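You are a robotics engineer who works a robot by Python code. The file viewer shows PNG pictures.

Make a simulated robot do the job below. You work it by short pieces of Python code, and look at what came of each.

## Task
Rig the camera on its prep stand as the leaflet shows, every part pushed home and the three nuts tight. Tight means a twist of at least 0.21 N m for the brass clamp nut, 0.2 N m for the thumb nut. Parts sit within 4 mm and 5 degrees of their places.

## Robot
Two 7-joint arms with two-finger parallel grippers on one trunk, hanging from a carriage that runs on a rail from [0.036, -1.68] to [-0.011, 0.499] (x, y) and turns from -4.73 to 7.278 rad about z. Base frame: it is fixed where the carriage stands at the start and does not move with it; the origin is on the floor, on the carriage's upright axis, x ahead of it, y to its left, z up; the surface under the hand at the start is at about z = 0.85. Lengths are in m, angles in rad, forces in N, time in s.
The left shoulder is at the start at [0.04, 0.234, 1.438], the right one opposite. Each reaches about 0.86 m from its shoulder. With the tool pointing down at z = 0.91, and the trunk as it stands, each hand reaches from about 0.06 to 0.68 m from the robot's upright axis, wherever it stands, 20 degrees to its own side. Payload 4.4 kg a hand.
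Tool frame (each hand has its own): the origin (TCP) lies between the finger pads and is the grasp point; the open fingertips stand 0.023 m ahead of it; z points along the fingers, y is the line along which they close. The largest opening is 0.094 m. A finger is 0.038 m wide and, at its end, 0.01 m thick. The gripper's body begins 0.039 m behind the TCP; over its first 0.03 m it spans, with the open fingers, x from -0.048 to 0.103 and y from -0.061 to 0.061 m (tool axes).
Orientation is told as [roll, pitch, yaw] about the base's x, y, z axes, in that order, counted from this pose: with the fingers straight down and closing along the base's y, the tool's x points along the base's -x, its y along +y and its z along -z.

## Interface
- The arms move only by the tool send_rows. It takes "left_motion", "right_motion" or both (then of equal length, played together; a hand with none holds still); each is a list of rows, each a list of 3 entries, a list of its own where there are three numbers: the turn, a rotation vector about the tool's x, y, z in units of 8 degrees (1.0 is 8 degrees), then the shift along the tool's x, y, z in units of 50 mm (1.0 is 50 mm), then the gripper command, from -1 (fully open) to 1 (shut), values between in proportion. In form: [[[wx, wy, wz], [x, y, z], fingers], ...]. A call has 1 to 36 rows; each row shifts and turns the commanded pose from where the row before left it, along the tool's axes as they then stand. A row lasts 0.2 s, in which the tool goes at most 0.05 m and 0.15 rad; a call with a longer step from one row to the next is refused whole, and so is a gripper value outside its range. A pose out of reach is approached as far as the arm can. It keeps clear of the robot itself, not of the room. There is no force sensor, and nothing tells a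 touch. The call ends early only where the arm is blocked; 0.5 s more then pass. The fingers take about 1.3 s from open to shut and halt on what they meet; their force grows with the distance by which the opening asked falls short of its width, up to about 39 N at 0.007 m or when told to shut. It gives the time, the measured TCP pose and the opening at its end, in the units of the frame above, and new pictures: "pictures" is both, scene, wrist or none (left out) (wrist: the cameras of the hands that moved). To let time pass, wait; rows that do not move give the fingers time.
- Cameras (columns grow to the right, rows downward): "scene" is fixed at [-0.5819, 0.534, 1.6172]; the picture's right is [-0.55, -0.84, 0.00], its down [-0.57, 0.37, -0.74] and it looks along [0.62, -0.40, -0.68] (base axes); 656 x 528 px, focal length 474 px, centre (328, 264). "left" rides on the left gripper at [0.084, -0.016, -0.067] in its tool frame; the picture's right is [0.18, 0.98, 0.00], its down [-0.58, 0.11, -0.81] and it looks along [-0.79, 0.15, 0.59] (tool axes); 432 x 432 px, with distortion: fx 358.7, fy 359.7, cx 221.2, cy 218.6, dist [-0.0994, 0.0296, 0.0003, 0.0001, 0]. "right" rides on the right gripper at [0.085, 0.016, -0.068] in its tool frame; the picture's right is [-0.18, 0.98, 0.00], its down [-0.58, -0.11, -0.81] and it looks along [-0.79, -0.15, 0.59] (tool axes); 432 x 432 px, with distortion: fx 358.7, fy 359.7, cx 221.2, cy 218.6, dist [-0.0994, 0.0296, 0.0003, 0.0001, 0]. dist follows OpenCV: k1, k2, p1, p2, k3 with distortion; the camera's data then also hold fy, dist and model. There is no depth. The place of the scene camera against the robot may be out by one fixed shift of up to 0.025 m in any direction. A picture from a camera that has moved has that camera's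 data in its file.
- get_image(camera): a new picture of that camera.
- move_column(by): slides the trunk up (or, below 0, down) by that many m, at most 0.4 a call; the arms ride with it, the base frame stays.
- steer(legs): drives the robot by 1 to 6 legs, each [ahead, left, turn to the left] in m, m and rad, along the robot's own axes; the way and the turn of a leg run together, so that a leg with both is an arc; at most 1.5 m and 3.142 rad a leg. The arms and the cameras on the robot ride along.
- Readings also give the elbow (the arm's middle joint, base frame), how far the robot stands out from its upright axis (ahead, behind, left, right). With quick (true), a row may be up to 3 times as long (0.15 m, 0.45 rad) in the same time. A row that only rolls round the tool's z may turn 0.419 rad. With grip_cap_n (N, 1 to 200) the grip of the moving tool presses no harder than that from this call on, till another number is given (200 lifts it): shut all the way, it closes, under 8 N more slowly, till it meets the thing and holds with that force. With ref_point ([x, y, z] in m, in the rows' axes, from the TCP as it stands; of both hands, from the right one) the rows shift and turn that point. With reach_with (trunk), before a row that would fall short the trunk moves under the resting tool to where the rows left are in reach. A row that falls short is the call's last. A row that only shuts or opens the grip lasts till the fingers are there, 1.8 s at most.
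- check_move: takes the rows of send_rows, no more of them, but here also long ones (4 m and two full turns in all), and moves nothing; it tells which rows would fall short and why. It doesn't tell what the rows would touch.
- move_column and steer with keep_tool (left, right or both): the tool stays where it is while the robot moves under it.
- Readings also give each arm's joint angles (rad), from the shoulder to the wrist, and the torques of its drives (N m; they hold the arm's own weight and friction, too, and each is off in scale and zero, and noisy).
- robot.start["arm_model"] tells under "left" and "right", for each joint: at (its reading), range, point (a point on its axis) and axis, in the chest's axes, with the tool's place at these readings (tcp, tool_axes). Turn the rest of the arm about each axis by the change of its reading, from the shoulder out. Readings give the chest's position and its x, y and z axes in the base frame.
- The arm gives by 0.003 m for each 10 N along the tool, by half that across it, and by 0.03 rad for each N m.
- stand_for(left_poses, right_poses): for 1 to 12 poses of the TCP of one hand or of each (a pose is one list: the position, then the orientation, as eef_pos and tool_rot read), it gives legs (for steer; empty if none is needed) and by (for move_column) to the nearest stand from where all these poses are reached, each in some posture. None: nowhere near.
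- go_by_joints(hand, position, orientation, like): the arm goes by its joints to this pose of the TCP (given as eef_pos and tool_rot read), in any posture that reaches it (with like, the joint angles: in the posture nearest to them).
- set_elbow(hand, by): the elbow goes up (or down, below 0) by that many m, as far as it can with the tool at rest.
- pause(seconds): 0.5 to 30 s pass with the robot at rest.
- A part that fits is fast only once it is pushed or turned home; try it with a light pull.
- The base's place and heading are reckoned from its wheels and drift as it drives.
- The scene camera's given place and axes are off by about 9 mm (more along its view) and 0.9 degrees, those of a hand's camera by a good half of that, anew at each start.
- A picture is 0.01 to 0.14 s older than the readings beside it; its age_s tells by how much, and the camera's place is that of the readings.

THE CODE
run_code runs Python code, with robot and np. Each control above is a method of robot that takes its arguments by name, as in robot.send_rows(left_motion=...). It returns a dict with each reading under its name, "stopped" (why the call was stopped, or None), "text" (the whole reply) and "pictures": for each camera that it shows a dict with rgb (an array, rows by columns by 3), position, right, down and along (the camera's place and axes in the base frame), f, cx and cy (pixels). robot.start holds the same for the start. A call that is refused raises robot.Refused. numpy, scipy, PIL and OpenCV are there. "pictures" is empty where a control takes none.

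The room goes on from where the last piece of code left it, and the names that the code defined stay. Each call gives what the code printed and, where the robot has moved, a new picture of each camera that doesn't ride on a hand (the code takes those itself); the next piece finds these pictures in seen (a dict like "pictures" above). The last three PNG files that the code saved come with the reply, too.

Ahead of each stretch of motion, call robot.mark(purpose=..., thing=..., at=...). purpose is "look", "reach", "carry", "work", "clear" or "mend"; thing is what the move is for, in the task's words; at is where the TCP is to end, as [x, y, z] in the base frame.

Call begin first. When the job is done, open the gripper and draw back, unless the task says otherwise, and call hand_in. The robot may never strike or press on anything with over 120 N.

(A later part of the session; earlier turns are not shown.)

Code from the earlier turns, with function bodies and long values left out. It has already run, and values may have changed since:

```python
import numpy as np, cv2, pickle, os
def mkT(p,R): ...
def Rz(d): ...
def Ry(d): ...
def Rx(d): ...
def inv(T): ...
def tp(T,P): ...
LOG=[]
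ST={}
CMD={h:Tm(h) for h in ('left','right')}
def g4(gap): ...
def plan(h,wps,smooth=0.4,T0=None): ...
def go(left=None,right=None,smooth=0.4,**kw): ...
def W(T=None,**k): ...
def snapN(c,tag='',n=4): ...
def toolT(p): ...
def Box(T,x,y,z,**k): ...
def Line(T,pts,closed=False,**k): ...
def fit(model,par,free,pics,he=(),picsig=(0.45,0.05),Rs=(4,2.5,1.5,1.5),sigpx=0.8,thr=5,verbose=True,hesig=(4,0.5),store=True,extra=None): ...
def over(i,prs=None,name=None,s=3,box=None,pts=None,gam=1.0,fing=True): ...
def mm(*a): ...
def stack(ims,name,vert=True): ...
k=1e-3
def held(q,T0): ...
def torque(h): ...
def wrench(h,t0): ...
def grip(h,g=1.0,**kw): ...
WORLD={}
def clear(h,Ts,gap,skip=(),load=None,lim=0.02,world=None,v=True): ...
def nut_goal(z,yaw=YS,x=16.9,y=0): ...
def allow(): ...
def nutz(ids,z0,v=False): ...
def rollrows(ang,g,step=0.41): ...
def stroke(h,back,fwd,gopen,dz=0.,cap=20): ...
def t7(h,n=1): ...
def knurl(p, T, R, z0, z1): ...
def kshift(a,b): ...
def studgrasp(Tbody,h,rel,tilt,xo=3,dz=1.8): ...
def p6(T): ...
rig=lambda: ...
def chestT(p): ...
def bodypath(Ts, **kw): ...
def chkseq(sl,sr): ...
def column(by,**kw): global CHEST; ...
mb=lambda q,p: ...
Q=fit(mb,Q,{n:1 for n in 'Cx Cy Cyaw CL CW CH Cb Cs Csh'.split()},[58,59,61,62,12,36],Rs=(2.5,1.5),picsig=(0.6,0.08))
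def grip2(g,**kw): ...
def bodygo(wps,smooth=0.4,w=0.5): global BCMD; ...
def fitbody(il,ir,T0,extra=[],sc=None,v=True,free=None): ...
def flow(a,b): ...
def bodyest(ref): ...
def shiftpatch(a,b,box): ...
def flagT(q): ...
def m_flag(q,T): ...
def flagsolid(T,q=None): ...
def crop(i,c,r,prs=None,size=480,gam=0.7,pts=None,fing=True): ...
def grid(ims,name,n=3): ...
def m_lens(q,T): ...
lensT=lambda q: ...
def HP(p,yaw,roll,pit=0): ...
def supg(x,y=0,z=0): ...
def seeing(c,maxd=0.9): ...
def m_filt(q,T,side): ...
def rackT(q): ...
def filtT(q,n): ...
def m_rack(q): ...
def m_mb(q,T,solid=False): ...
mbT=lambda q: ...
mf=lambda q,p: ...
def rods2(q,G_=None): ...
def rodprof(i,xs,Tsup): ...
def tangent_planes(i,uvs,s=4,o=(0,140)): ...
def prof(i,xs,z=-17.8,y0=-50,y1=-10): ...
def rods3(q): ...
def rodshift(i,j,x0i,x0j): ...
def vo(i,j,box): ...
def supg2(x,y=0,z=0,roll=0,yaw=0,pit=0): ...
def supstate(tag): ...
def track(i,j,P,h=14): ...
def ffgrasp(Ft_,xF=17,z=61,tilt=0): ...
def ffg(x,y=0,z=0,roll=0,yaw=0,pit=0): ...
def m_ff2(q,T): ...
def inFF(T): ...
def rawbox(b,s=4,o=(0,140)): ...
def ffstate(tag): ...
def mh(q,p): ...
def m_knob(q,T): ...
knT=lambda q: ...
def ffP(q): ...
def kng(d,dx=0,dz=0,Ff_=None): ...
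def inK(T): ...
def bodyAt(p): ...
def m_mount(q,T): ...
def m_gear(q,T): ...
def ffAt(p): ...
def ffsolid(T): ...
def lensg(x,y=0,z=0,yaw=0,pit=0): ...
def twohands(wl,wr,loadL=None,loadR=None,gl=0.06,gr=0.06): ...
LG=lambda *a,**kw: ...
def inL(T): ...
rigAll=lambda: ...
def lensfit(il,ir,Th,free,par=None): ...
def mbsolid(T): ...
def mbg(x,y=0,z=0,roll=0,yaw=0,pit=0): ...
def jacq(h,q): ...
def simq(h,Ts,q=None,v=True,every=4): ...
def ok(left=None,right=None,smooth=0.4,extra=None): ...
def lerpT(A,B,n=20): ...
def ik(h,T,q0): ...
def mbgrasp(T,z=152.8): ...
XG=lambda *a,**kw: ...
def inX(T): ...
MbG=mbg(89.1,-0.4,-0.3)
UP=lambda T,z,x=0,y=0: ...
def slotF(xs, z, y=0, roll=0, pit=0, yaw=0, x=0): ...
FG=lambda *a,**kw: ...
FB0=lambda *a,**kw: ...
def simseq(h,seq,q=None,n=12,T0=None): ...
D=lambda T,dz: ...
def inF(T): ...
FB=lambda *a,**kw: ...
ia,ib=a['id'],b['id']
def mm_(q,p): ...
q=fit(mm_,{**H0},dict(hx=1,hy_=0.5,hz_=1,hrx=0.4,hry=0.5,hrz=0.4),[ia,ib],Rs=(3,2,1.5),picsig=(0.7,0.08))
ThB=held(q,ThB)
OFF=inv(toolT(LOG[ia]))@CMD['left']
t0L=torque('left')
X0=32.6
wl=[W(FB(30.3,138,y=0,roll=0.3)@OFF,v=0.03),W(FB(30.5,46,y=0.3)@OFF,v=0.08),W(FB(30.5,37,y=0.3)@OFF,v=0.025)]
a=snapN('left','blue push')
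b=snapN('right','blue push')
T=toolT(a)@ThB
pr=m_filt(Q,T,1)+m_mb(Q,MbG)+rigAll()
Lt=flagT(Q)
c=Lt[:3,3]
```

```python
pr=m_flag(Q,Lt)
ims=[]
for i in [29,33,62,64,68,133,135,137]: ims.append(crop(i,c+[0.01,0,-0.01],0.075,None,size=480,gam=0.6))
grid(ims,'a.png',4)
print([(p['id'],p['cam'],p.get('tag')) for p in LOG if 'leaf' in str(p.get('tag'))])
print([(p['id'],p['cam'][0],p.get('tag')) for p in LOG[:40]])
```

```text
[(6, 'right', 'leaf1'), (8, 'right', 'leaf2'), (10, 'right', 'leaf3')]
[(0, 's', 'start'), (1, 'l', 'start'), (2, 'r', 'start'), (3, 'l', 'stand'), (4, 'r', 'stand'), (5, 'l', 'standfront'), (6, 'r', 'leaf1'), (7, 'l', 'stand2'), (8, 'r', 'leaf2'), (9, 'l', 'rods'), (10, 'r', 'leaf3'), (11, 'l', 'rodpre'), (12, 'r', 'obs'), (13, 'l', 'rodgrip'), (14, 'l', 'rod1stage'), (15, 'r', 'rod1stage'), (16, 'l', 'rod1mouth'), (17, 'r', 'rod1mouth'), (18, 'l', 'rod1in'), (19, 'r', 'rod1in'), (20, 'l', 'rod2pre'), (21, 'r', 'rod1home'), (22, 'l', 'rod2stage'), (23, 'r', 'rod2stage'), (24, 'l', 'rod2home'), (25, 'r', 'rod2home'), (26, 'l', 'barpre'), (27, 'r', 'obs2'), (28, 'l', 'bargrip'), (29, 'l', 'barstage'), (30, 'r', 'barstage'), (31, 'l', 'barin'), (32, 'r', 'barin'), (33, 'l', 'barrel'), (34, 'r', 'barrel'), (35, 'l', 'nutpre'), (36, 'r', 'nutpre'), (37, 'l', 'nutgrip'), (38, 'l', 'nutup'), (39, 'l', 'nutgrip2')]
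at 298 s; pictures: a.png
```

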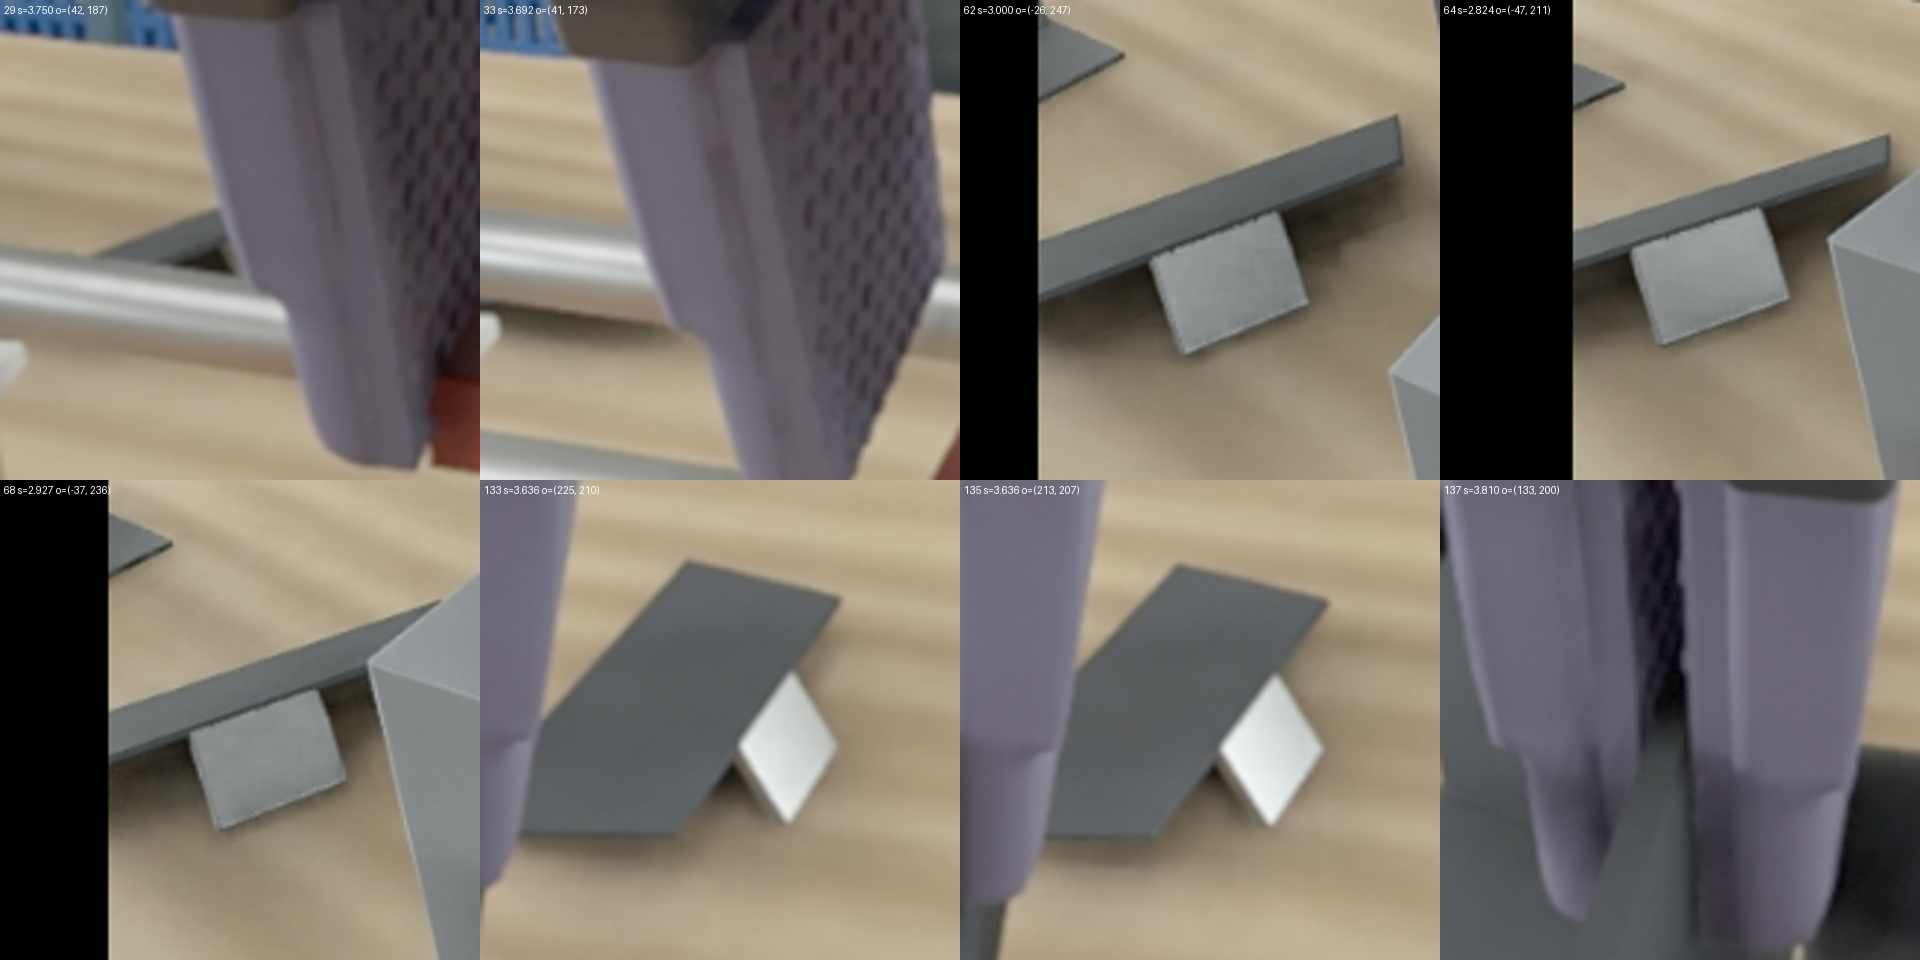

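```python
ims=[crop(133,c+[-0.005,0,-0.01],0.035,None,size=640,gam=0.5),crop(133,c+[-0.005,0,-0.01],0.035,pr,size=640,gam=0.5),crop(62,c+[-0.005,0,-0.01],0.035,pr,size=640,gam=0.5)]
grid(ims,'a.png',3)
stack([over(i,None,False,s=2.2,gam=0.9,fing=False) for i in (8,10)],'b.png',False)
```

```text
at 298 s; pictures: a.png, b.png
```

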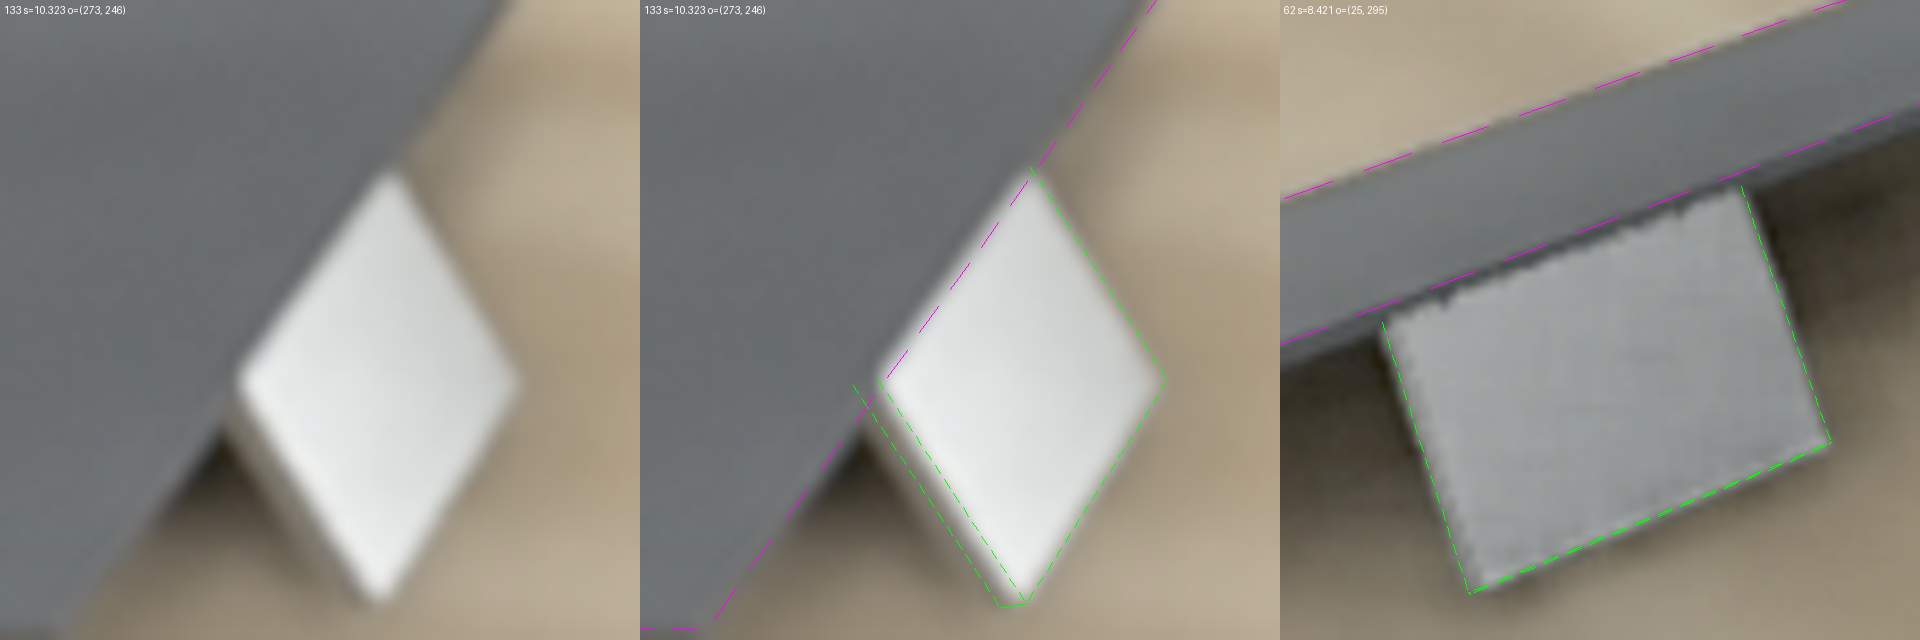

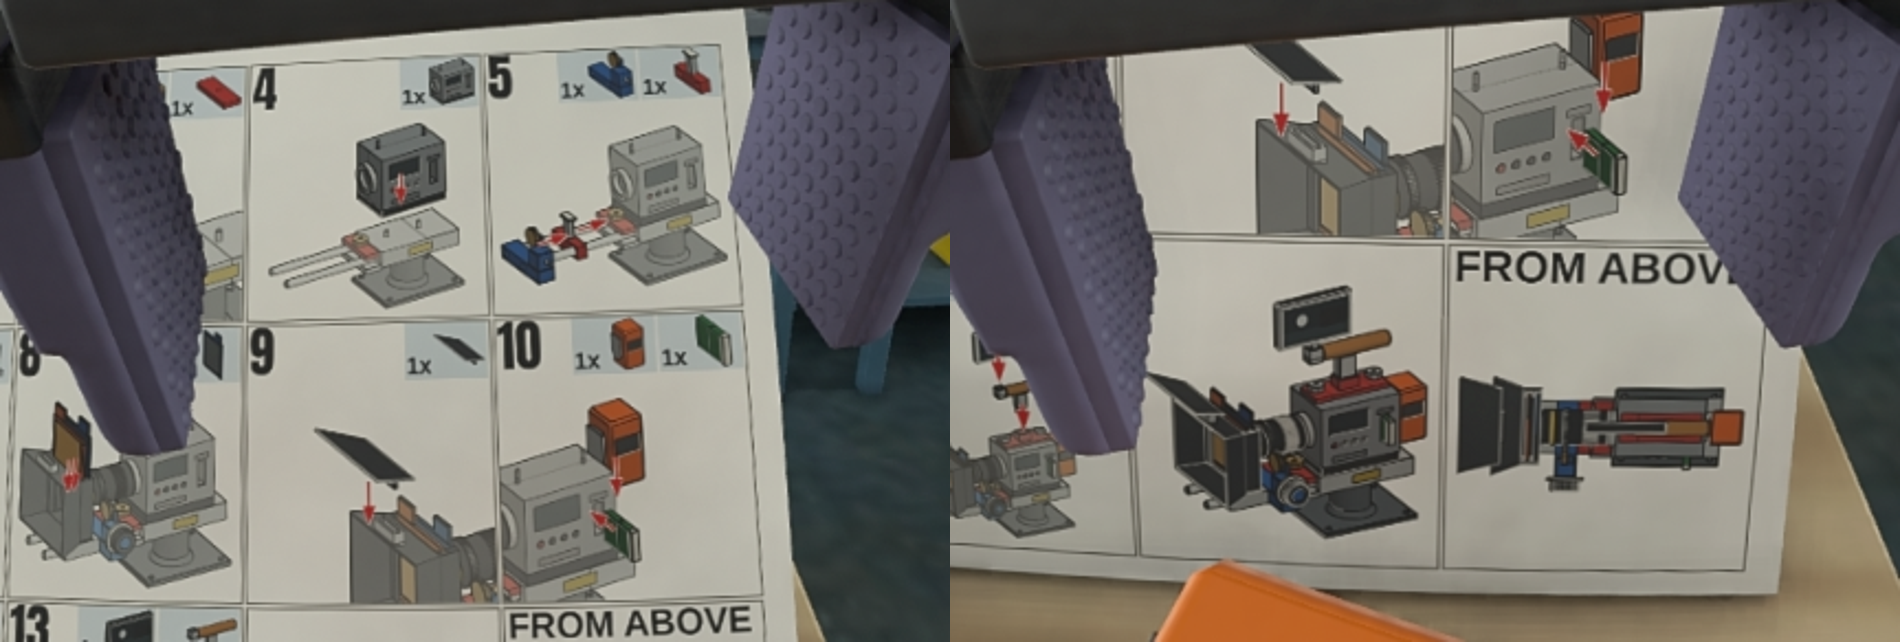

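```python
Trel=FB(31,41.5,y=0.3)@OFF
robot.mark(purpose='clear',thing='blue filter',at=list(UP(Trel,0.06)[:3,3]))
r=go([W(Trel,t=0.2),W(Trel,g=g4(0.018),t=0.4)])
b=snapN('right','blue free'); a=snapN('left','blue free')
stack([crop(b['id'],tp(MbG,mm(38,40,158)),0.03,None,size=700,gam=0.5),over(a['id'],None,False,s=1.6)],'b.png',False)
BlG=slotF(31.9,40); WORLD['blue']=m_filt(Q,BlG,1)[:2]
# flag model with a thicker tongue: keep the rear face
Lt=flagT(Q)@mkT(mm(1.5,0,0),np.eye(3)); Q.update(Lx=Lt[0,3]*1e3,Ly=Lt[1,3]*1e3,Lz=Lt[2,3]*1e3,Lt=6.5,Lp0=Q['Lp0']-1.4,Lp1=Q['Lp1']-1.4,Lpz=Q['Lpz']+0.55)
def flagGrasp(th=32,cx=3.0,cz=-14.5):
    # tool in the flag's frame; (cx,cz) is the front corner of the fingertips
    z=np.array([np.sin(np.radians(th)),0,-np.cos(np.radians(th))]); x=np.array([-np.cos(np.radians(th)),0,-np.sin(np.radians(th))])
    p=np.array([cx,0,cz])+19*x-23*z
    return mkT(p*k,np.c_[x,np.cross(z,x),z])
TgF=flagGrasp(); Gf=Lt@TgF; print(np.round(Gf[:3,3],4),tp(Lt,mm(3,0,-14.5)))
def sockF(d,x=0,y=0,roll=0,pit=0,yaw=0): # flag frame with its tongue tip d below the socket's rim
    return MbG@mkT(mm(90.1+x,y,178.6-d),Rx(roll)@Ry(pit)@Rz(yaw))@mkT(mm(0,0,Q['LL']),np.eye(3))
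Gi=sockF(9)@TgF; print(np.round(Gi[:3,3],4))
print(ST['left_joint angles'])
q=simseq('left',[UP(Trel,0.05),UP(Gf,0.16)]); q=simseq('left',[UP(Gf,0.1),UP(Gf,0.2),UP(sockF(-30,y=-80)@TgF,0.1),UP(sockF(-10)@TgF,0.1),UP(Gi,0.1)],q=q,T0=UP(Gf,0.16))
ldF=flagsolid(inv(TgF))
clear('left',[Gi],0.0395,lim=0.03); clear('left',[Gf],0.056,lim=0.03,skip=('flag',))
```

```text
left pos [0.2713 0.0632 1.1122] err mm [-1.9 -0.6  1.8] deg [ 0.27 -0.15  0.14] gap 0.0176 q [ 0.03  1.   -1.04  2.12  0.5  -1.24  1.12]
[ 0.3031 -0.1608  0.8878] [ 0.3158 -0.1665  0.8614]
[0.3031 0.0353 1.127 ]
[0.03, 1.002, -1.037, 2.124, 0.499, -1.244, 1.117]
[0.273 0.064 1.16 ] [ 0.05  1.08 -1.01  2.27  0.55 -1.32  1.15] err 0.0
[ 0.303 -0.161  1.048] [ 0.34  0.62 -0.73  1.28  0.94 -1.25  1.47] err 0.0
[ 0.303 -0.161  0.988] [ 0.37  0.51 -0.75  1.01  0.94 -1.12  1.33] err 0.0
[ 0.303 -0.161  1.088] [ 0.34  0.68 -0.71  1.42  0.96 -1.33  1.54] err 0.0
[ 0.305 -0.045  1.266] [ 0.64  0.95 -1.26  2.24  0.69 -2.01  2.77] err 16.9
[0.303 0.035 1.246] [ 0.58  1.02 -1.44  2.38  0.61 -2.01  2.96] err 4.85
[0.303 0.035 1.227] [ 0.56  1.   -1.45  2.34  0.57 -1.97  2.95] err 0.0
  clear: tip+/matte 1.5, tip-/matte 1.5, tip-/orange 3.0, fin-/orange 3.5, fin+/blue 13.2, tip+/blue 14.3, tip+/orange 16.0, fin+/matte 24.0, fin-/matte 24.0
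  clear: tip+/table 11.4, tip-/table 11.4
at 299 s; pictures: scene, b.png
```

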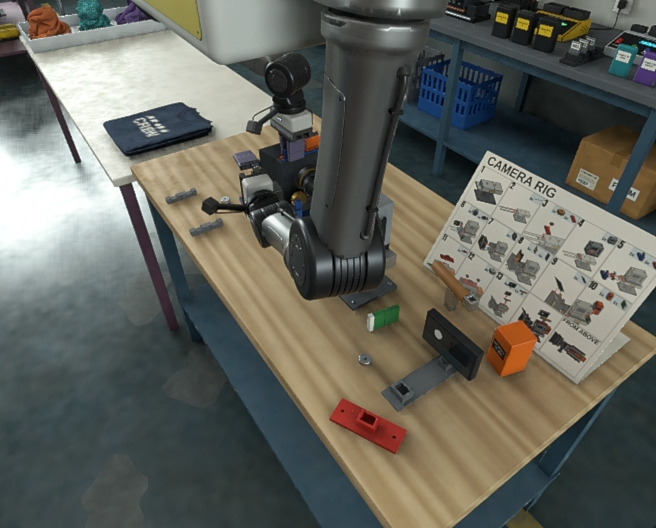

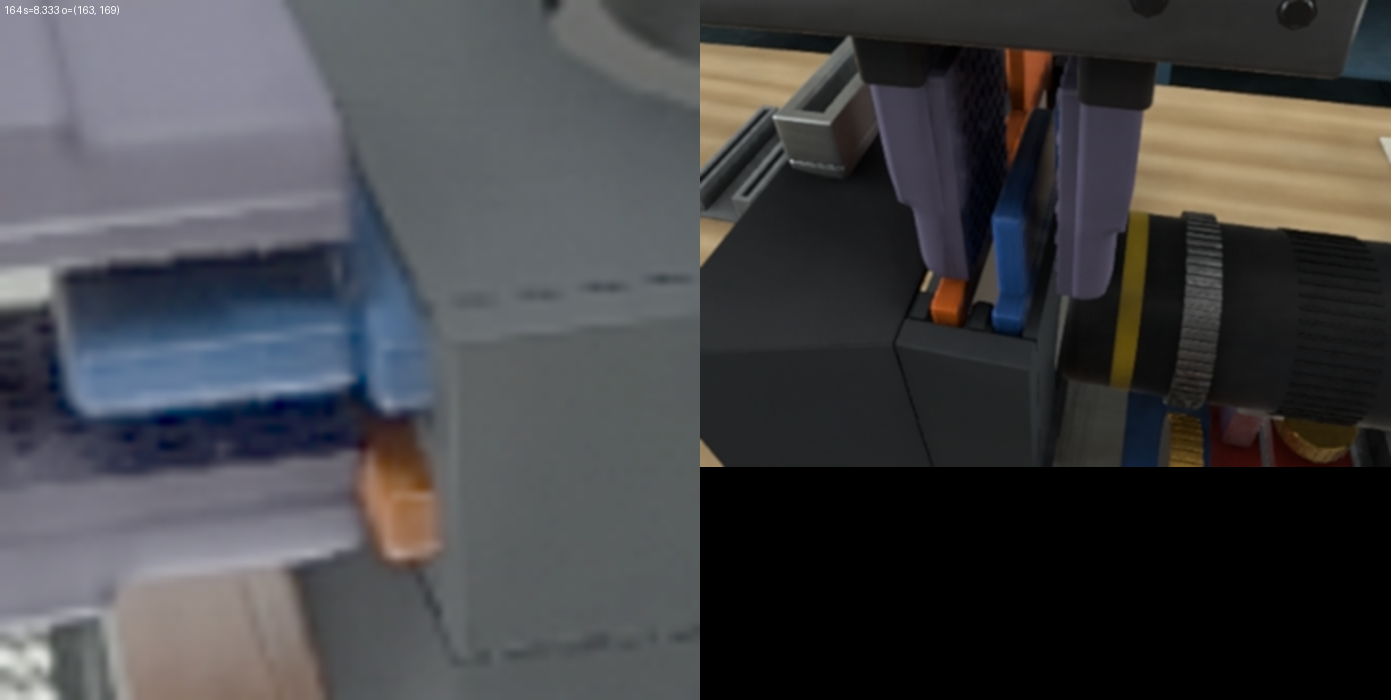

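```python
for th,cx,cz in [(32,3,-14.5),(28,2.5,-15.5),(25,2,-16)]:
    Tg=flagGrasp(th,cx,cz); print(th); clear('left',[sockF(9)@Tg],0.0395,lim=0.02)
TgF=flagGrasp(28,2.5,-15.5); Gf=Lt@TgF
for dz in (0,0.03,0.05):
    print('dz',dz)
    q=simseq('left',[UP(Trel,0.05),UP(Gf,0.16)]); q=simseq('left',[UP(T,dz) for T in [Gf,UP(Gf,0.1),sockF(-20,y=-120)@TgF,sockF(-8)@TgF,sockF(9)@TgF]],q=q,T0=UP(Gf,0.16))
```

```text
32
  clear: tip+/matte 1.5, tip-/matte 1.5, tip-/orange 3.0, fin-/orange 3.5, fin+/blue 13.2, tip+/blue 14.3, tip+/orange 16.0
28
  clear: tip+/matte 1.4, tip-/matte 1.4, tip-/orange 3.6, fin-/orange 5.6, fin+/blue 14.1, tip+/blue 14.6, tip+/orange 15.3
25
  clear: tip+/matte 1.6, tip-/matte 1.6, tip-/orange 3.8, fin-/orange 7.4, fin+/blue 14.6, tip+/blue 15.1, tip+/orange 15.2
dz 0
[0.273 0.064 1.16 ] [ 0.05  1.08 -1.01  2.27  0.55 -1.32  1.15] err 0.0
[ 0.304 -0.161  1.048] [ 0.35  0.62 -0.73  1.24  1.03 -1.25  1.41] err 0.0
[ 0.304 -0.161  0.888] [ 0.77 -0.01 -0.64  0.03  1.3  -0.73  0.36] err 26.57
[ 0.304 -0.161  0.988] [ 0.41  0.53 -0.83  0.96  1.09 -1.09  1.28] err 54.31
[ 0.306 -0.085  1.157] [ 0.32  0.76 -0.95  1.89  0.4  -1.85  2.46] err 0.0
[0.303 0.035 1.145] [ 0.09  0.87 -1.    2.13  0.29 -1.84  2.65] err 0.0
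[0.303 0.035 1.128] [ 0.08  0.86 -1.01  2.07  0.27 -1.8   2.65] err 0.0
dz 0.03
[0.273 0.064 1.16 ] [ 0.05  1.08 -1.01  2.27  0.55 -1.32  1.15] err 0.0
[ 0.304 -0.161  1.048] [ 0.35  0.62 -0.73  1.24  1.03 -1.25  1.41] err 0.0
[ 0.304 -0.161  0.918] [ 0.57  0.23 -0.7   0.21  1.13 -0.9   0.81] err 0.78
[ 0.304 -0.161  1.018] [ 0.37  0.57 -0.74  1.11  1.03 -1.19  1.34] err 0.03
[ 0.306 -0.085  1.187] [ 0.3   0.76 -0.86  1.97  0.4  -1.93  2.43] err 0.0
[0.303 0.035 1.175] [ 0.05  0.88 -0.91  2.21  0.3  -1.92  2.61] err 0.0
[0.303 0.035 1.158] [ 0.04  0.86 -0.92  2.16  0.27 -1.88  2.6 ] err 0.0
dz 0.05
[0.273 0.064 1.16 ] [ 0.05  1.08 -1.01  2.27  0.55 -1.32  1.15] err 0.0
[ 0.304 -0.161  1.048] [ 0.35  0.62 -0.73  1.24  1.03 -1.25  1.41] err 0.0
[ 0.304 -0.161  0.938] [ 0.46  0.36 -0.74  0.59  1.07 -1.    1.05] err 0.0
[ 0.304 -0.161  1.038] [ 0.36  0.6  -0.73  1.2   1.03 -1.23  1.39] err 0.0
[ 0.306 -0.085  1.207] [ 0.33  0.79 -0.87  2.02  0.44 -1.97  2.45] err 0.0
[0.303 0.035 1.195] [ 0.08  0.9  -0.92  2.27  0.34 -1.96  2.64] err 0.0
[0.303 0.035 1.178] [ 0.06  0.88 -0.92  2.22  0.31 -1.92  2.62] err 0.0
at 299 s; pictures: none, as the robot has not moved
```

```python
wl=[W(UP(Trel,0.035),v=0.12),W(UP(Trel,0.055,0.005,-0.04),v=0.2),W(mkT([0.30,-0.12,1.13],(lerpT(Trel,Gf,10)[6])[:3,:3]),g=g4(0.06),v=0.22,w=0.7),W(UP(Gf,0.09),v=0.2,w=0.7)]
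o=ok(wl); print(o)
Ts=[T for T,g in plan('left',wl)]
for T,g in plan('left',wl): print(np.round(T[:3,3],3),round(g,2),clear('left',[T],(1-g)/2*0.094,lim=0.04,v=False)[:2])
twohands(wl,None,gl=0.06,gr=0.094)
```

```text
(True, 'every row is in reach')
[0.273 0.064 1.117] 0.62 [(2.4, 'tip-', 'blue'), (4.3, 'fin-', 'blue')]
[0.273 0.062 1.132] 0.62 [(2.2, 'tip-', 'blue'), (9.7, 'tip+', 'blue')]
[0.275 0.046 1.152] 0.62 [(15.8, 'tip-', 'blue'), (17.7, 'tip+', 'orange')]
[0.279 0.022 1.16 ] -0.28 [(27.3, 'tip+', 'matte'), (32.8, 'tip+', 'orange')]
[ 0.283 -0.005  1.158] -0.28 [(25.1, 'tip+', 'matte'), (31.1, 'tip+', 'orange')]
[ 0.286 -0.03   1.152] -0.28 [(21.8, 'tip+', 'matte'), (26.7, 'tip+', 'orange')]
[ 0.29  -0.052  1.147] -0.28 [(23.4, 'tip+', 'orange'), (27.0, 'tip+', 'matte')]
[ 0.293 -0.077  1.141] -0.28 [(24.2, 'tip+', 'matte'), (32.5, 'tip+', 'orange')]
[ 0.297 -0.099  1.135] -0.28 [(27.4, 'tip+', 'matte')]
[ 0.3   -0.119  1.119] -0.28 [(34.6, 'tip+', 'matte')]
[ 0.301 -0.132  1.086] -0.28 []
[ 0.302 -0.141  1.052] -0.28 []
[ 0.303 -0.151  1.014] -0.28 []
[ 0.304 -0.158  0.989] -0.28 []
[ 0.304 -0.161  0.978] -0.28 []
hands apart [15.1, 30.5, 54.4, 77.0, 99.9, 100, 100, 100, 100, 100, 100, 100, 100, 100, 100]
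at 299 s; pictures: scene
```

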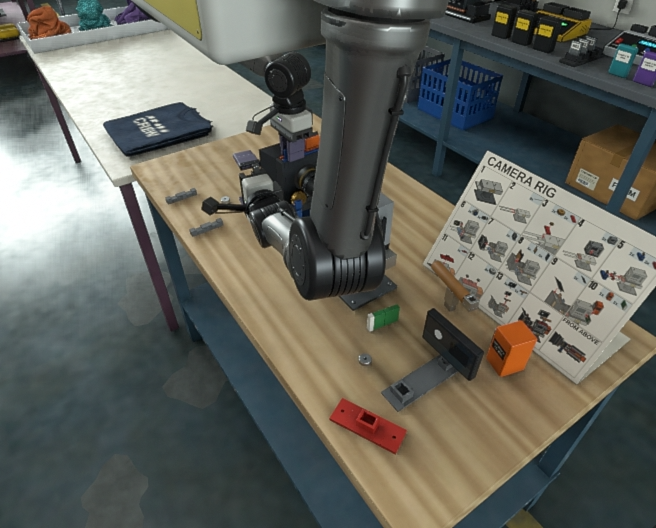

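```python
robot.mark(purpose='reach',thing='flag',at=list(Gf[:3,3]))
r=go(wl); r=column(-0.05)
a=snapN('left','flag pre'); ifl=a['id']
pr=m_flag(Q,Lt)
stack([over(a['id'],pr,False,s=2.2),over(a['id'],None,False,s=2.2)],'a.png',False)
```

```text
left pos [ 0.3016 -0.1579  0.9805] err mm [-2.2  3.2  2.2] deg [-0.13  0.26 -0.06] gap 0.06 q [ 0.38  0.48 -0.73  0.93  1.02 -1.11  1.24]
hands rose -0.05020000000000002 chest -0.047599999999999865 travel -0.05 None
left pos [ 0.3014 -0.1589  0.9306] err mm [-2.4  2.2  2.3] deg [-0.1   0.06 -0.09] gap 0.06 q [ 0.39  0.48 -0.75  0.92  1.03 -1.1   1.23]
right pos [0.2158 0.2025 1.05  ] err mm [ 0.8 -2.5  0. ] deg [ 0.01 -0.29 -0.17] gap 0.094 q [-0.13  0.04 -1.32  1.23 -0.25  0.41  1.69]
at 303 s; pictures: scene, a.png
```

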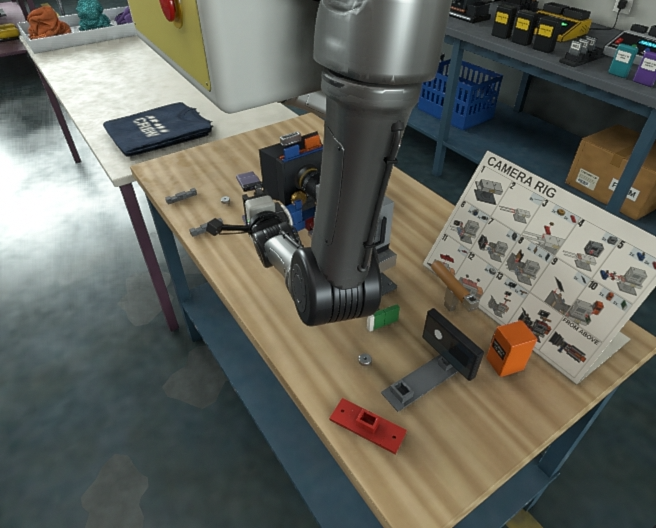

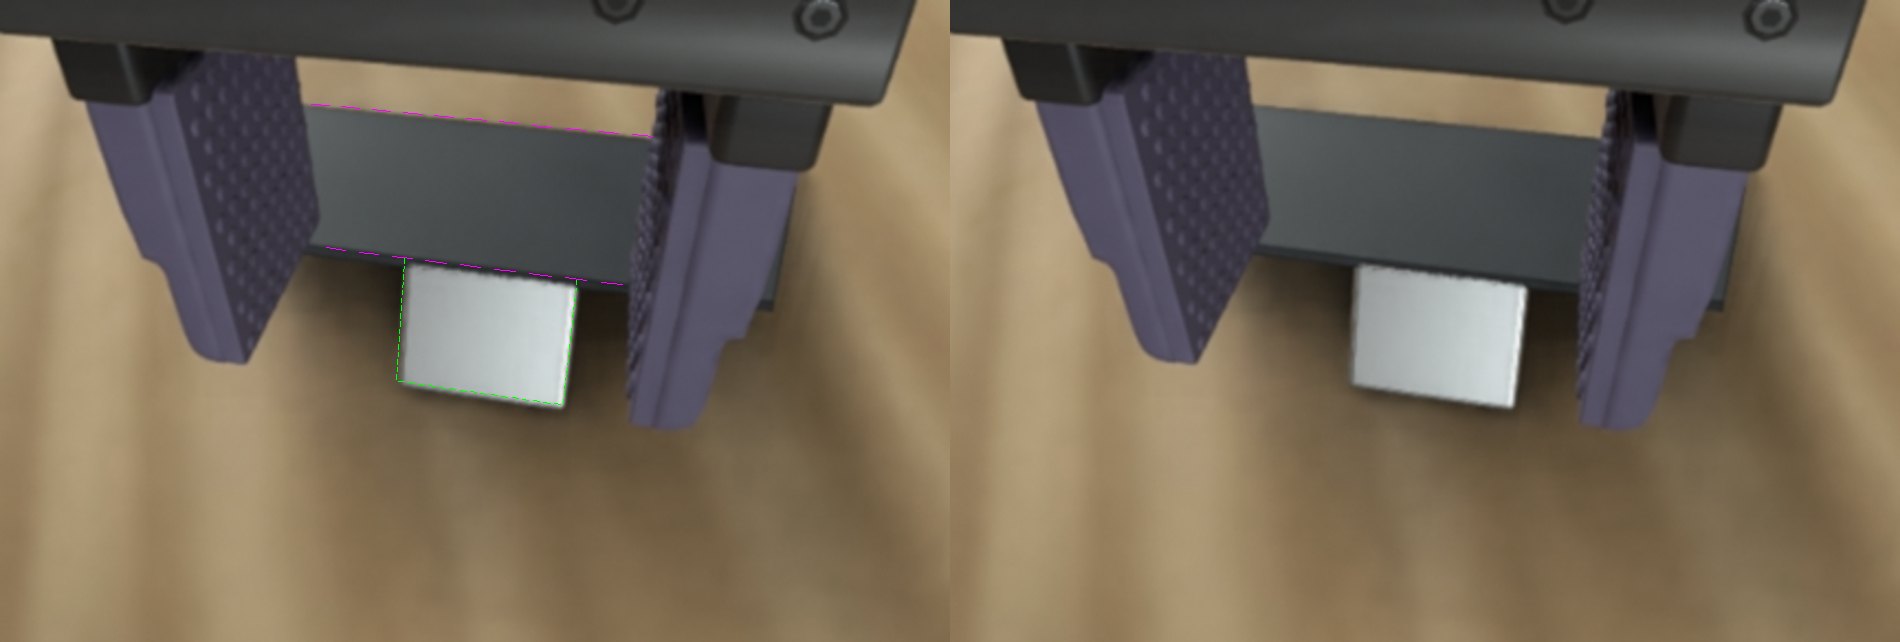

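```python
def m_flag2(q,T):
    Tp=T@mkT([0,0,0],Ry(-q['La']))
    o=[Box(T,(-q['Lt']/2*k,q['Lt']/2*k),(-q['Lw']/2*k,q['Lw']/2*k),(-q['LL']*k,-3*k),skip=('+z',))]
    o.append(Line(Tp,[mm(q['Lp0'],-q['Lw0'],q['Lpz']),mm(q['Lp1'],-q['Lw1'],q['Lpz']),mm(q['Lp1'],q['Lw1'],q['Lpz']),mm(q['Lp0'],q['Lw0'],q['Lpz'])],closed=True))
    return o
def ex(q):
    T=flagT(q); Tp=T@mkT([0,0,0],Ry(-q['La']))
    return np.array([(tp(T,mm(q['Lt']/2,0,-q['LL']))[2]*1e3-Q['tz'])/0.3,(tp(Tp,mm(q['Lp1'],0,q['Lpz']-2.8))[2]*1e3-Q['tz'])/0.4])*1.0
print(ex(Q))
names=['Lx','Ly','Lz','Lyaw','Lpit','La','Lt','Lw','LL','Lp0','Lp1','Lw0','Lw1']
q=fit(lambda q,p:m_flag2(q,flagT(q)),{n:Q[n] for n in Q if n.startswith('L')},dict(Lx=2,Ly=2,Lz=2,Lyaw=1,Lpit=4,La=4,Lt=0.7,Lw=1,LL=2,Lp0=0.5,Lp1=2,Lw0=1,Lw1=1),[62,64,133,135,ifl],Rs=(2.5,1.5,1.5),extra=ex)
print(ex(q))
pr=m_flag2(q,flagT(q)); c=flagT(q)[:3,3]
grid([crop(ifl,c+[-0.005,0,-0.01],0.035,pr,size=640,gam=0.5),crop(133,c+[-0.005,0,-0.01],0.035,pr,size=640,gam=0.5),crop(62,c+[-0.005,0,-0.01],0.035,pr,size=640,gam=0.5)],'a.png',3)
```

```text
[-2.6506 -1.5729]
Traceback (most recent call last):
  File "code206", line 11, in <module>
    q=fit(lambda q,p:m_flag2(q,flagT(q)),{n:Q[n] for n in Q if n.startswith('L')},dict(Lx=2,Ly=2,Lz=2,Lyaw=1,Lpit=4,La=4,Lt=0.7,Lw=1,LL=2,Lp0=0.5,Lp1=2,Lw0=1,Lw1=1),[62,64,133,135,ifl],Rs=(2.5,1.5,1.5),extra=ex)
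TypeError: ex() takes 1 positional argument but 2 were given
at 303 s; pictures: none, as the robot has not moved
```

```python
q=fit(lambda q,p:m_flag2(q,flagT(q)),{n:Q[n] for n in Q if n.startswith('L')},dict(Lx=2,Ly=2,Lz=2,Lyaw=1,Lpit=4,La=4,Lt=0.7,Lw=1,LL=2,Lp0=0.5,Lp1=2,Lw0=1,Lw1=1),[62,64,133,135,ifl],Rs=(2.5,1.5,1.5),extra=lambda q,*a:ex(q))
print(ex(q))
pr=m_flag2(q,flagT(q)); c=flagT(q)[:3,3]
grid([crop(ifl,c+[-0.005,0,-0.01],0.035,pr,size=640,gam=0.5),crop(133,c+[-0.005,0,-0.01],0.035,pr,size=640,gam=0.5),crop(62,c+[-0.005,0,-0.01],0.035,pr,size=640,gam=0.5)],'a.png',3)
```

```text
Lx=322.08(0.40) Ly=-169.15(0.31) Lz=874.56(0.31) Lyaw=-23.97(0.16) Lpit=42.56(0.89) La=20.54(0.96) Lt=5.57(0.42) Lw=39.28(0.17) LL=31.15(0.21) Lp0=-6.03(0.40) Lp1=65.45(0.56) Lw0=62.18(0.48) Lw1=79.07(0.62)
 pic 62 n 126 med 0.16 dpose mm [-0.09 -0.1  -0.16] deg [-0.01  0.01 -0.  ]
 pic 64 n 134 med 0.36 dpose mm [0.24 0.32 0.19] deg [ 0.   -0.02  0.02]
 pic 133 n 125 med 0.17 dpose mm [-0.56 -0.09  0.19] deg [-0.01  0.03 -0.03]
 pic 135 n 120 med 0.12 dpose mm [-0.07 -0.14  0.21] deg [-0.02  0.   -0.  ]
 pic 166 n 63 med 0.13 dpose mm [ 0.52 -0.    0.17] deg [ 0. -0.  0.]
[-0.2873 -0.8776]
at 303 s; pictures: a.png
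```

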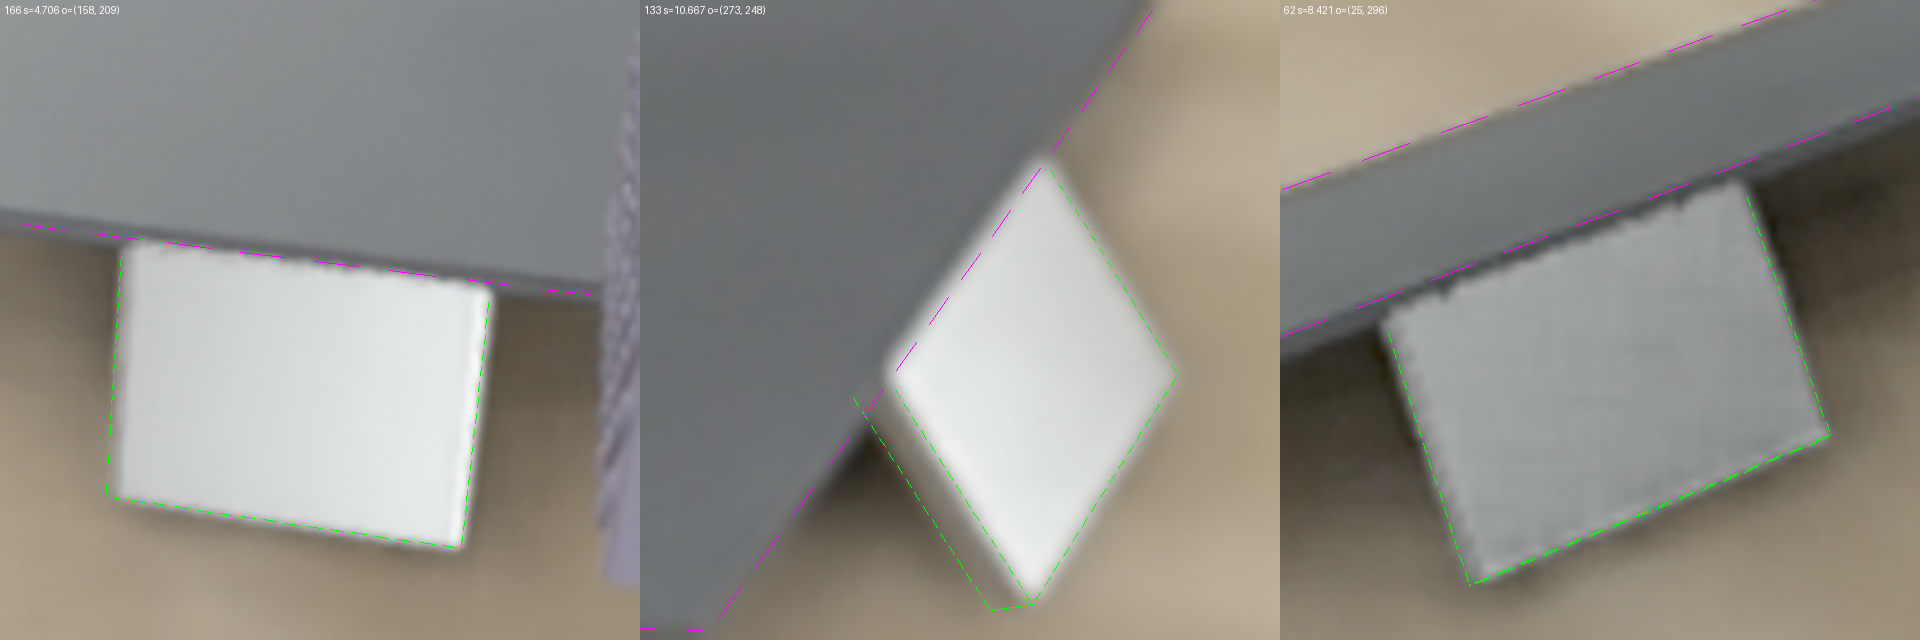

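```python
for n in q:
    if n.startswith('L'): Q[n]=q[n]
Q['Lt']=5.8; Lt=flagT(Q); WORLD['flag']=flagsolid(Lt)
TgF=flagGrasp(28,2.6,-15.5); Gf=Lt@TgF
OFF=inv(toolT(LOG[ifl]))@CMD['left']
r=go([W(UP(Gf,0.012)@OFF,g=g4(0.05),v=0.08),W(Gf@OFF,v=0.04)])
a=snapN('left','flag open')
X=inv(Lt)@toolT(a); print('corner',np.round(tp(X,mm(-19,0,23))*1e3,2))
pr=m_flag2(Q,Lt)
stack([over(a['id'],pr,False,s=2.2),over(a['id'],None,False,s=2.2)],'a.png',False)
```

```text
left pos [ 0.3026 -0.161   0.888 ] err mm [-2.2  1.8  1.2] deg [-0.16  0.12 -0.17] gap 0.0499 q [ 0.45  0.36 -0.74  0.6   1.04 -0.99  1.07]
corner [  2.99  -0.26 -16.17]
at 305 s; pictures: scene, a.png
```

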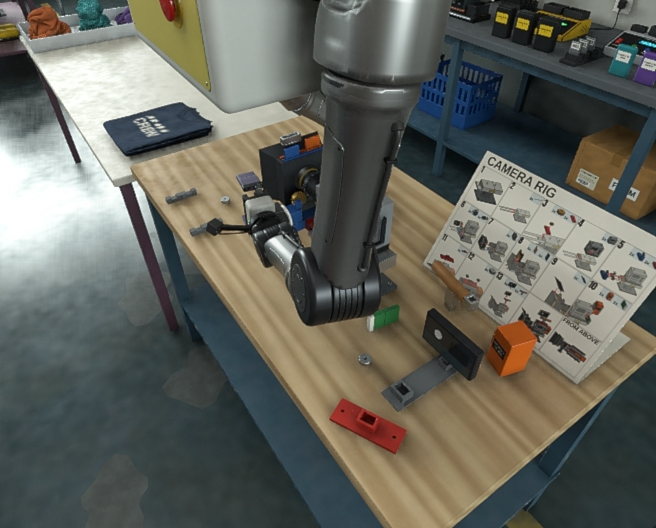

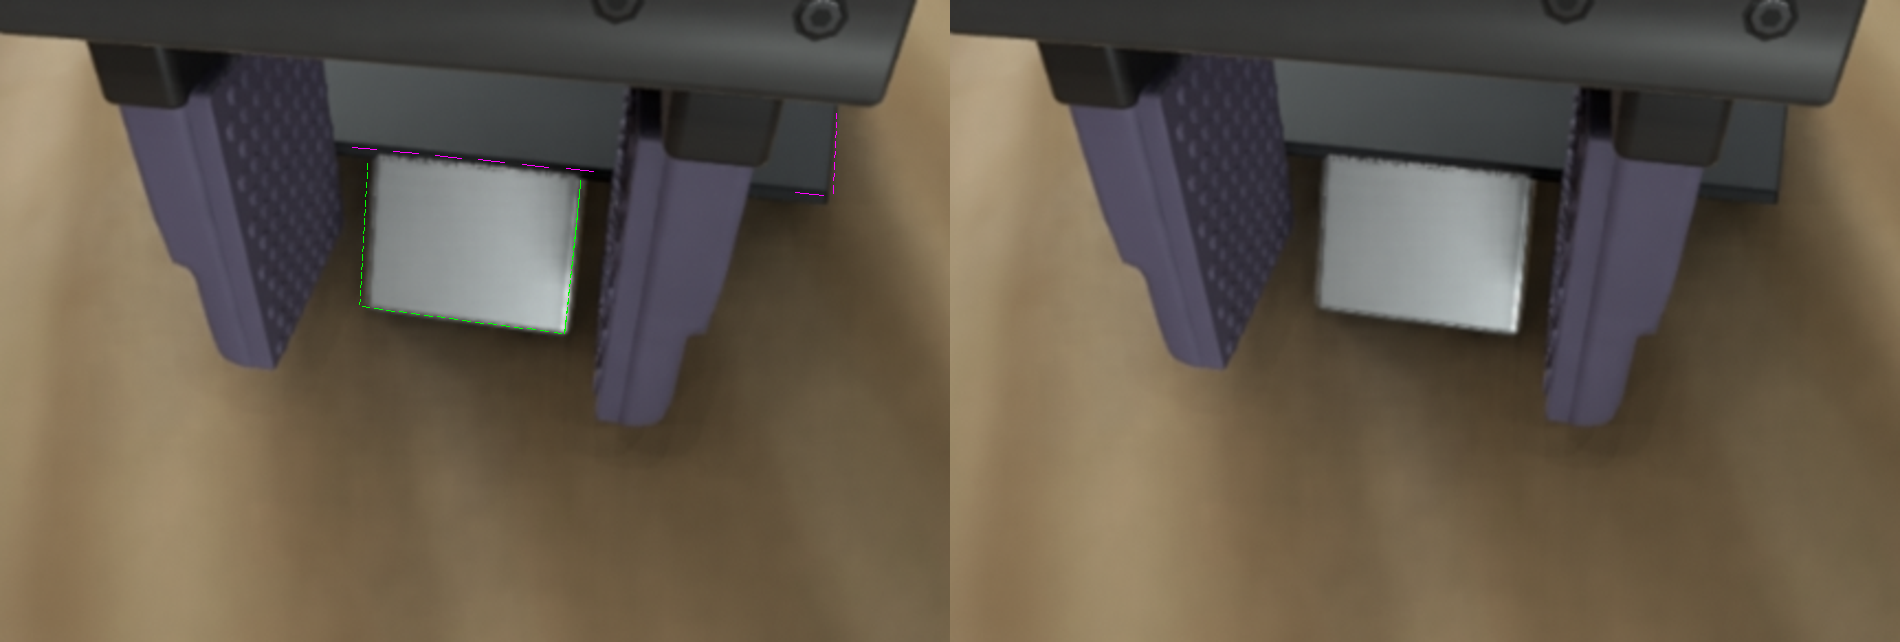

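```python
r=grip('left',1.0)
a=snapN('left','flag grip'); ifg=a['id']
ThF=inv(toolT(a))@Lt
stack([over(a['id'],pr,False,s=2.2),over(a['id'],None,False,s=2.2)],'a.png',False)
```

```text
left gap 0.0387
at 306 s; pictures: scene, a.png
```

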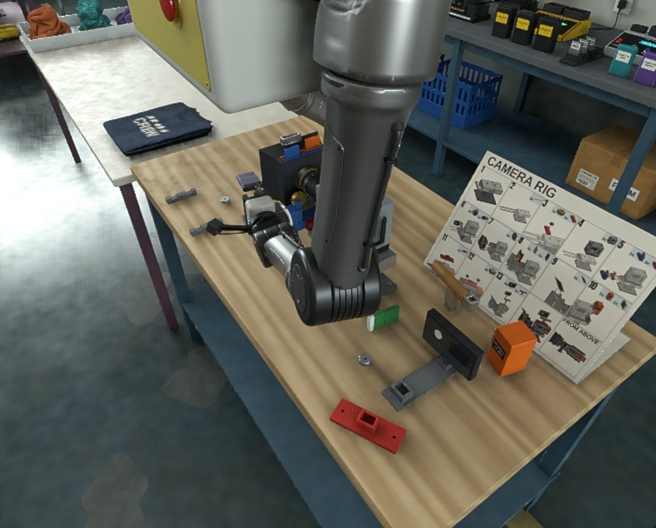

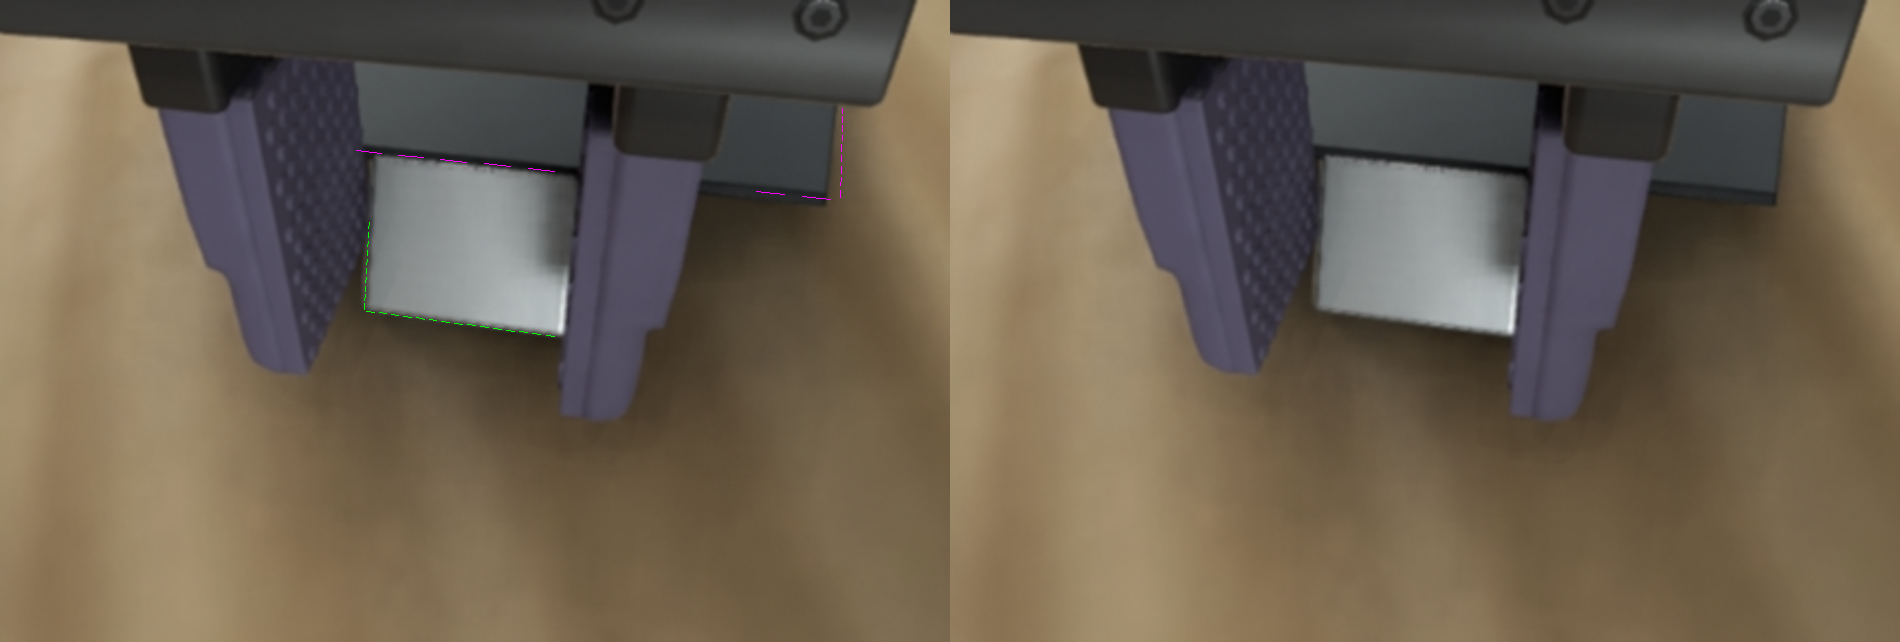

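```python
ThF=inv(toolT(a))@Lt; ThF[1,3]=0
FF=lambda *a,**kw: sockF(*a,**kw)@inv(ThF)
robot.mark(purpose='carry',thing='flag',at=list(FF(9)[:3,3]))
r=column(0.05)
a=snapN('left','flag up')
pr=m_flag2(Q,toolT(a)@ThF)
stack([over(a['id'],pr,False,s=2.2),over(ifg,m_flag2(Q,toolT(LOG[ifg])@ThF),False,s=2.2)],'a.png',False)
T1=CMD['left']; ldF=flagsolid(ThF)
wl=[W(UP(T1,0.08),v=0.2),W(UP(lerpT(T1,FF(-15),10)[7],0.045,0,-0.13),v=0.22,w=0.6),W(FF(-22,y=-60),v=0.2,w=0.6),W(FF(-7),v=0.1)]
o=ok(wl,extra=[FF(9)]); print(o)
for T,g in plan('left',wl): print(np.round(T[:3,3],3),clear('left',[T],0.039,lim=0.05,load=ldF,skip=('flag',),v=False)[:2])
twohands(wl,None,loadL=ldF,gl=0.04,gr=0.094)
```

```text
hands rose 0.04999999999999982 chest 0.047699999999999854 travel 0.05 None
left pos [ 0.3024 -0.1609  0.9386] err mm [-2.4  1.9  1.8] deg [-0.16  0.12 -0.17] gap 0.0387 q [ 0.45  0.36 -0.75  0.61  1.04 -0.99  1.08]
right pos [0.2159 0.2016 1.0992] err mm [ 0.9 -3.4 -0.8] deg [ 0.01 -0.29 -0.17] gap 0.094 q [-0.13  0.04 -1.33  1.24 -0.24  0.41  1.68]
(True, 'every row is in reach')
[ 0.305 -0.163  0.947] []
[ 0.305 -0.163  0.977] []
[ 0.305 -0.162  1.008] []
[ 0.305 -0.159  1.037] []
[ 0.305 -0.154  1.06 ] [(49.3, 'LOAD', 'matte')]
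[ 0.305 -0.149  1.084] [(42.4, 'LOAD', 'matte')]
[ 0.305 -0.144  1.108] [(37.7, 'LOAD', 'matte')]
[ 0.305 -0.139  1.129] [(45.7, 'LOAD', 'matte')]
[ 0.305 -0.127  1.148] []
[ 0.305 -0.097  1.155] [(45.3, 'LOAD', 'matte'), (48.5, 'tip+', 'matte')]
[ 0.305 -0.058  1.157] [(22.2, 'tip+', 'orange'), (35.2, 'LOAD', 'matte')]
[ 0.306 -0.025  1.157] [(18.9, 'tip+', 'orange'), (25.7, 'LOAD', 'matte')]
[ 0.305 -0.002  1.153] [(16.4, 'LOAD', 'matte'), (16.5, 'tip+', 'orange')]
[0.305 0.015 1.149] [(12.0, 'LOAD', 'matte'), (14.0, 'tip-', 'orange')]
[0.305 0.03  1.145] [(8.3, 'LOAD', 'matte'), (12.3, 'tip-', 'orange')]
[0.304 0.035 1.144] [(7.0, 'LOAD', 'matte'), (11.7, 'tip-', 'orange')]
hands apart [100, 100, 100, 100, 100, 100, 100, 100, 100, 100, 100, 100, 100, 100, 99.6, 94.1]
at 307 s; pictures: scene, a.png
```

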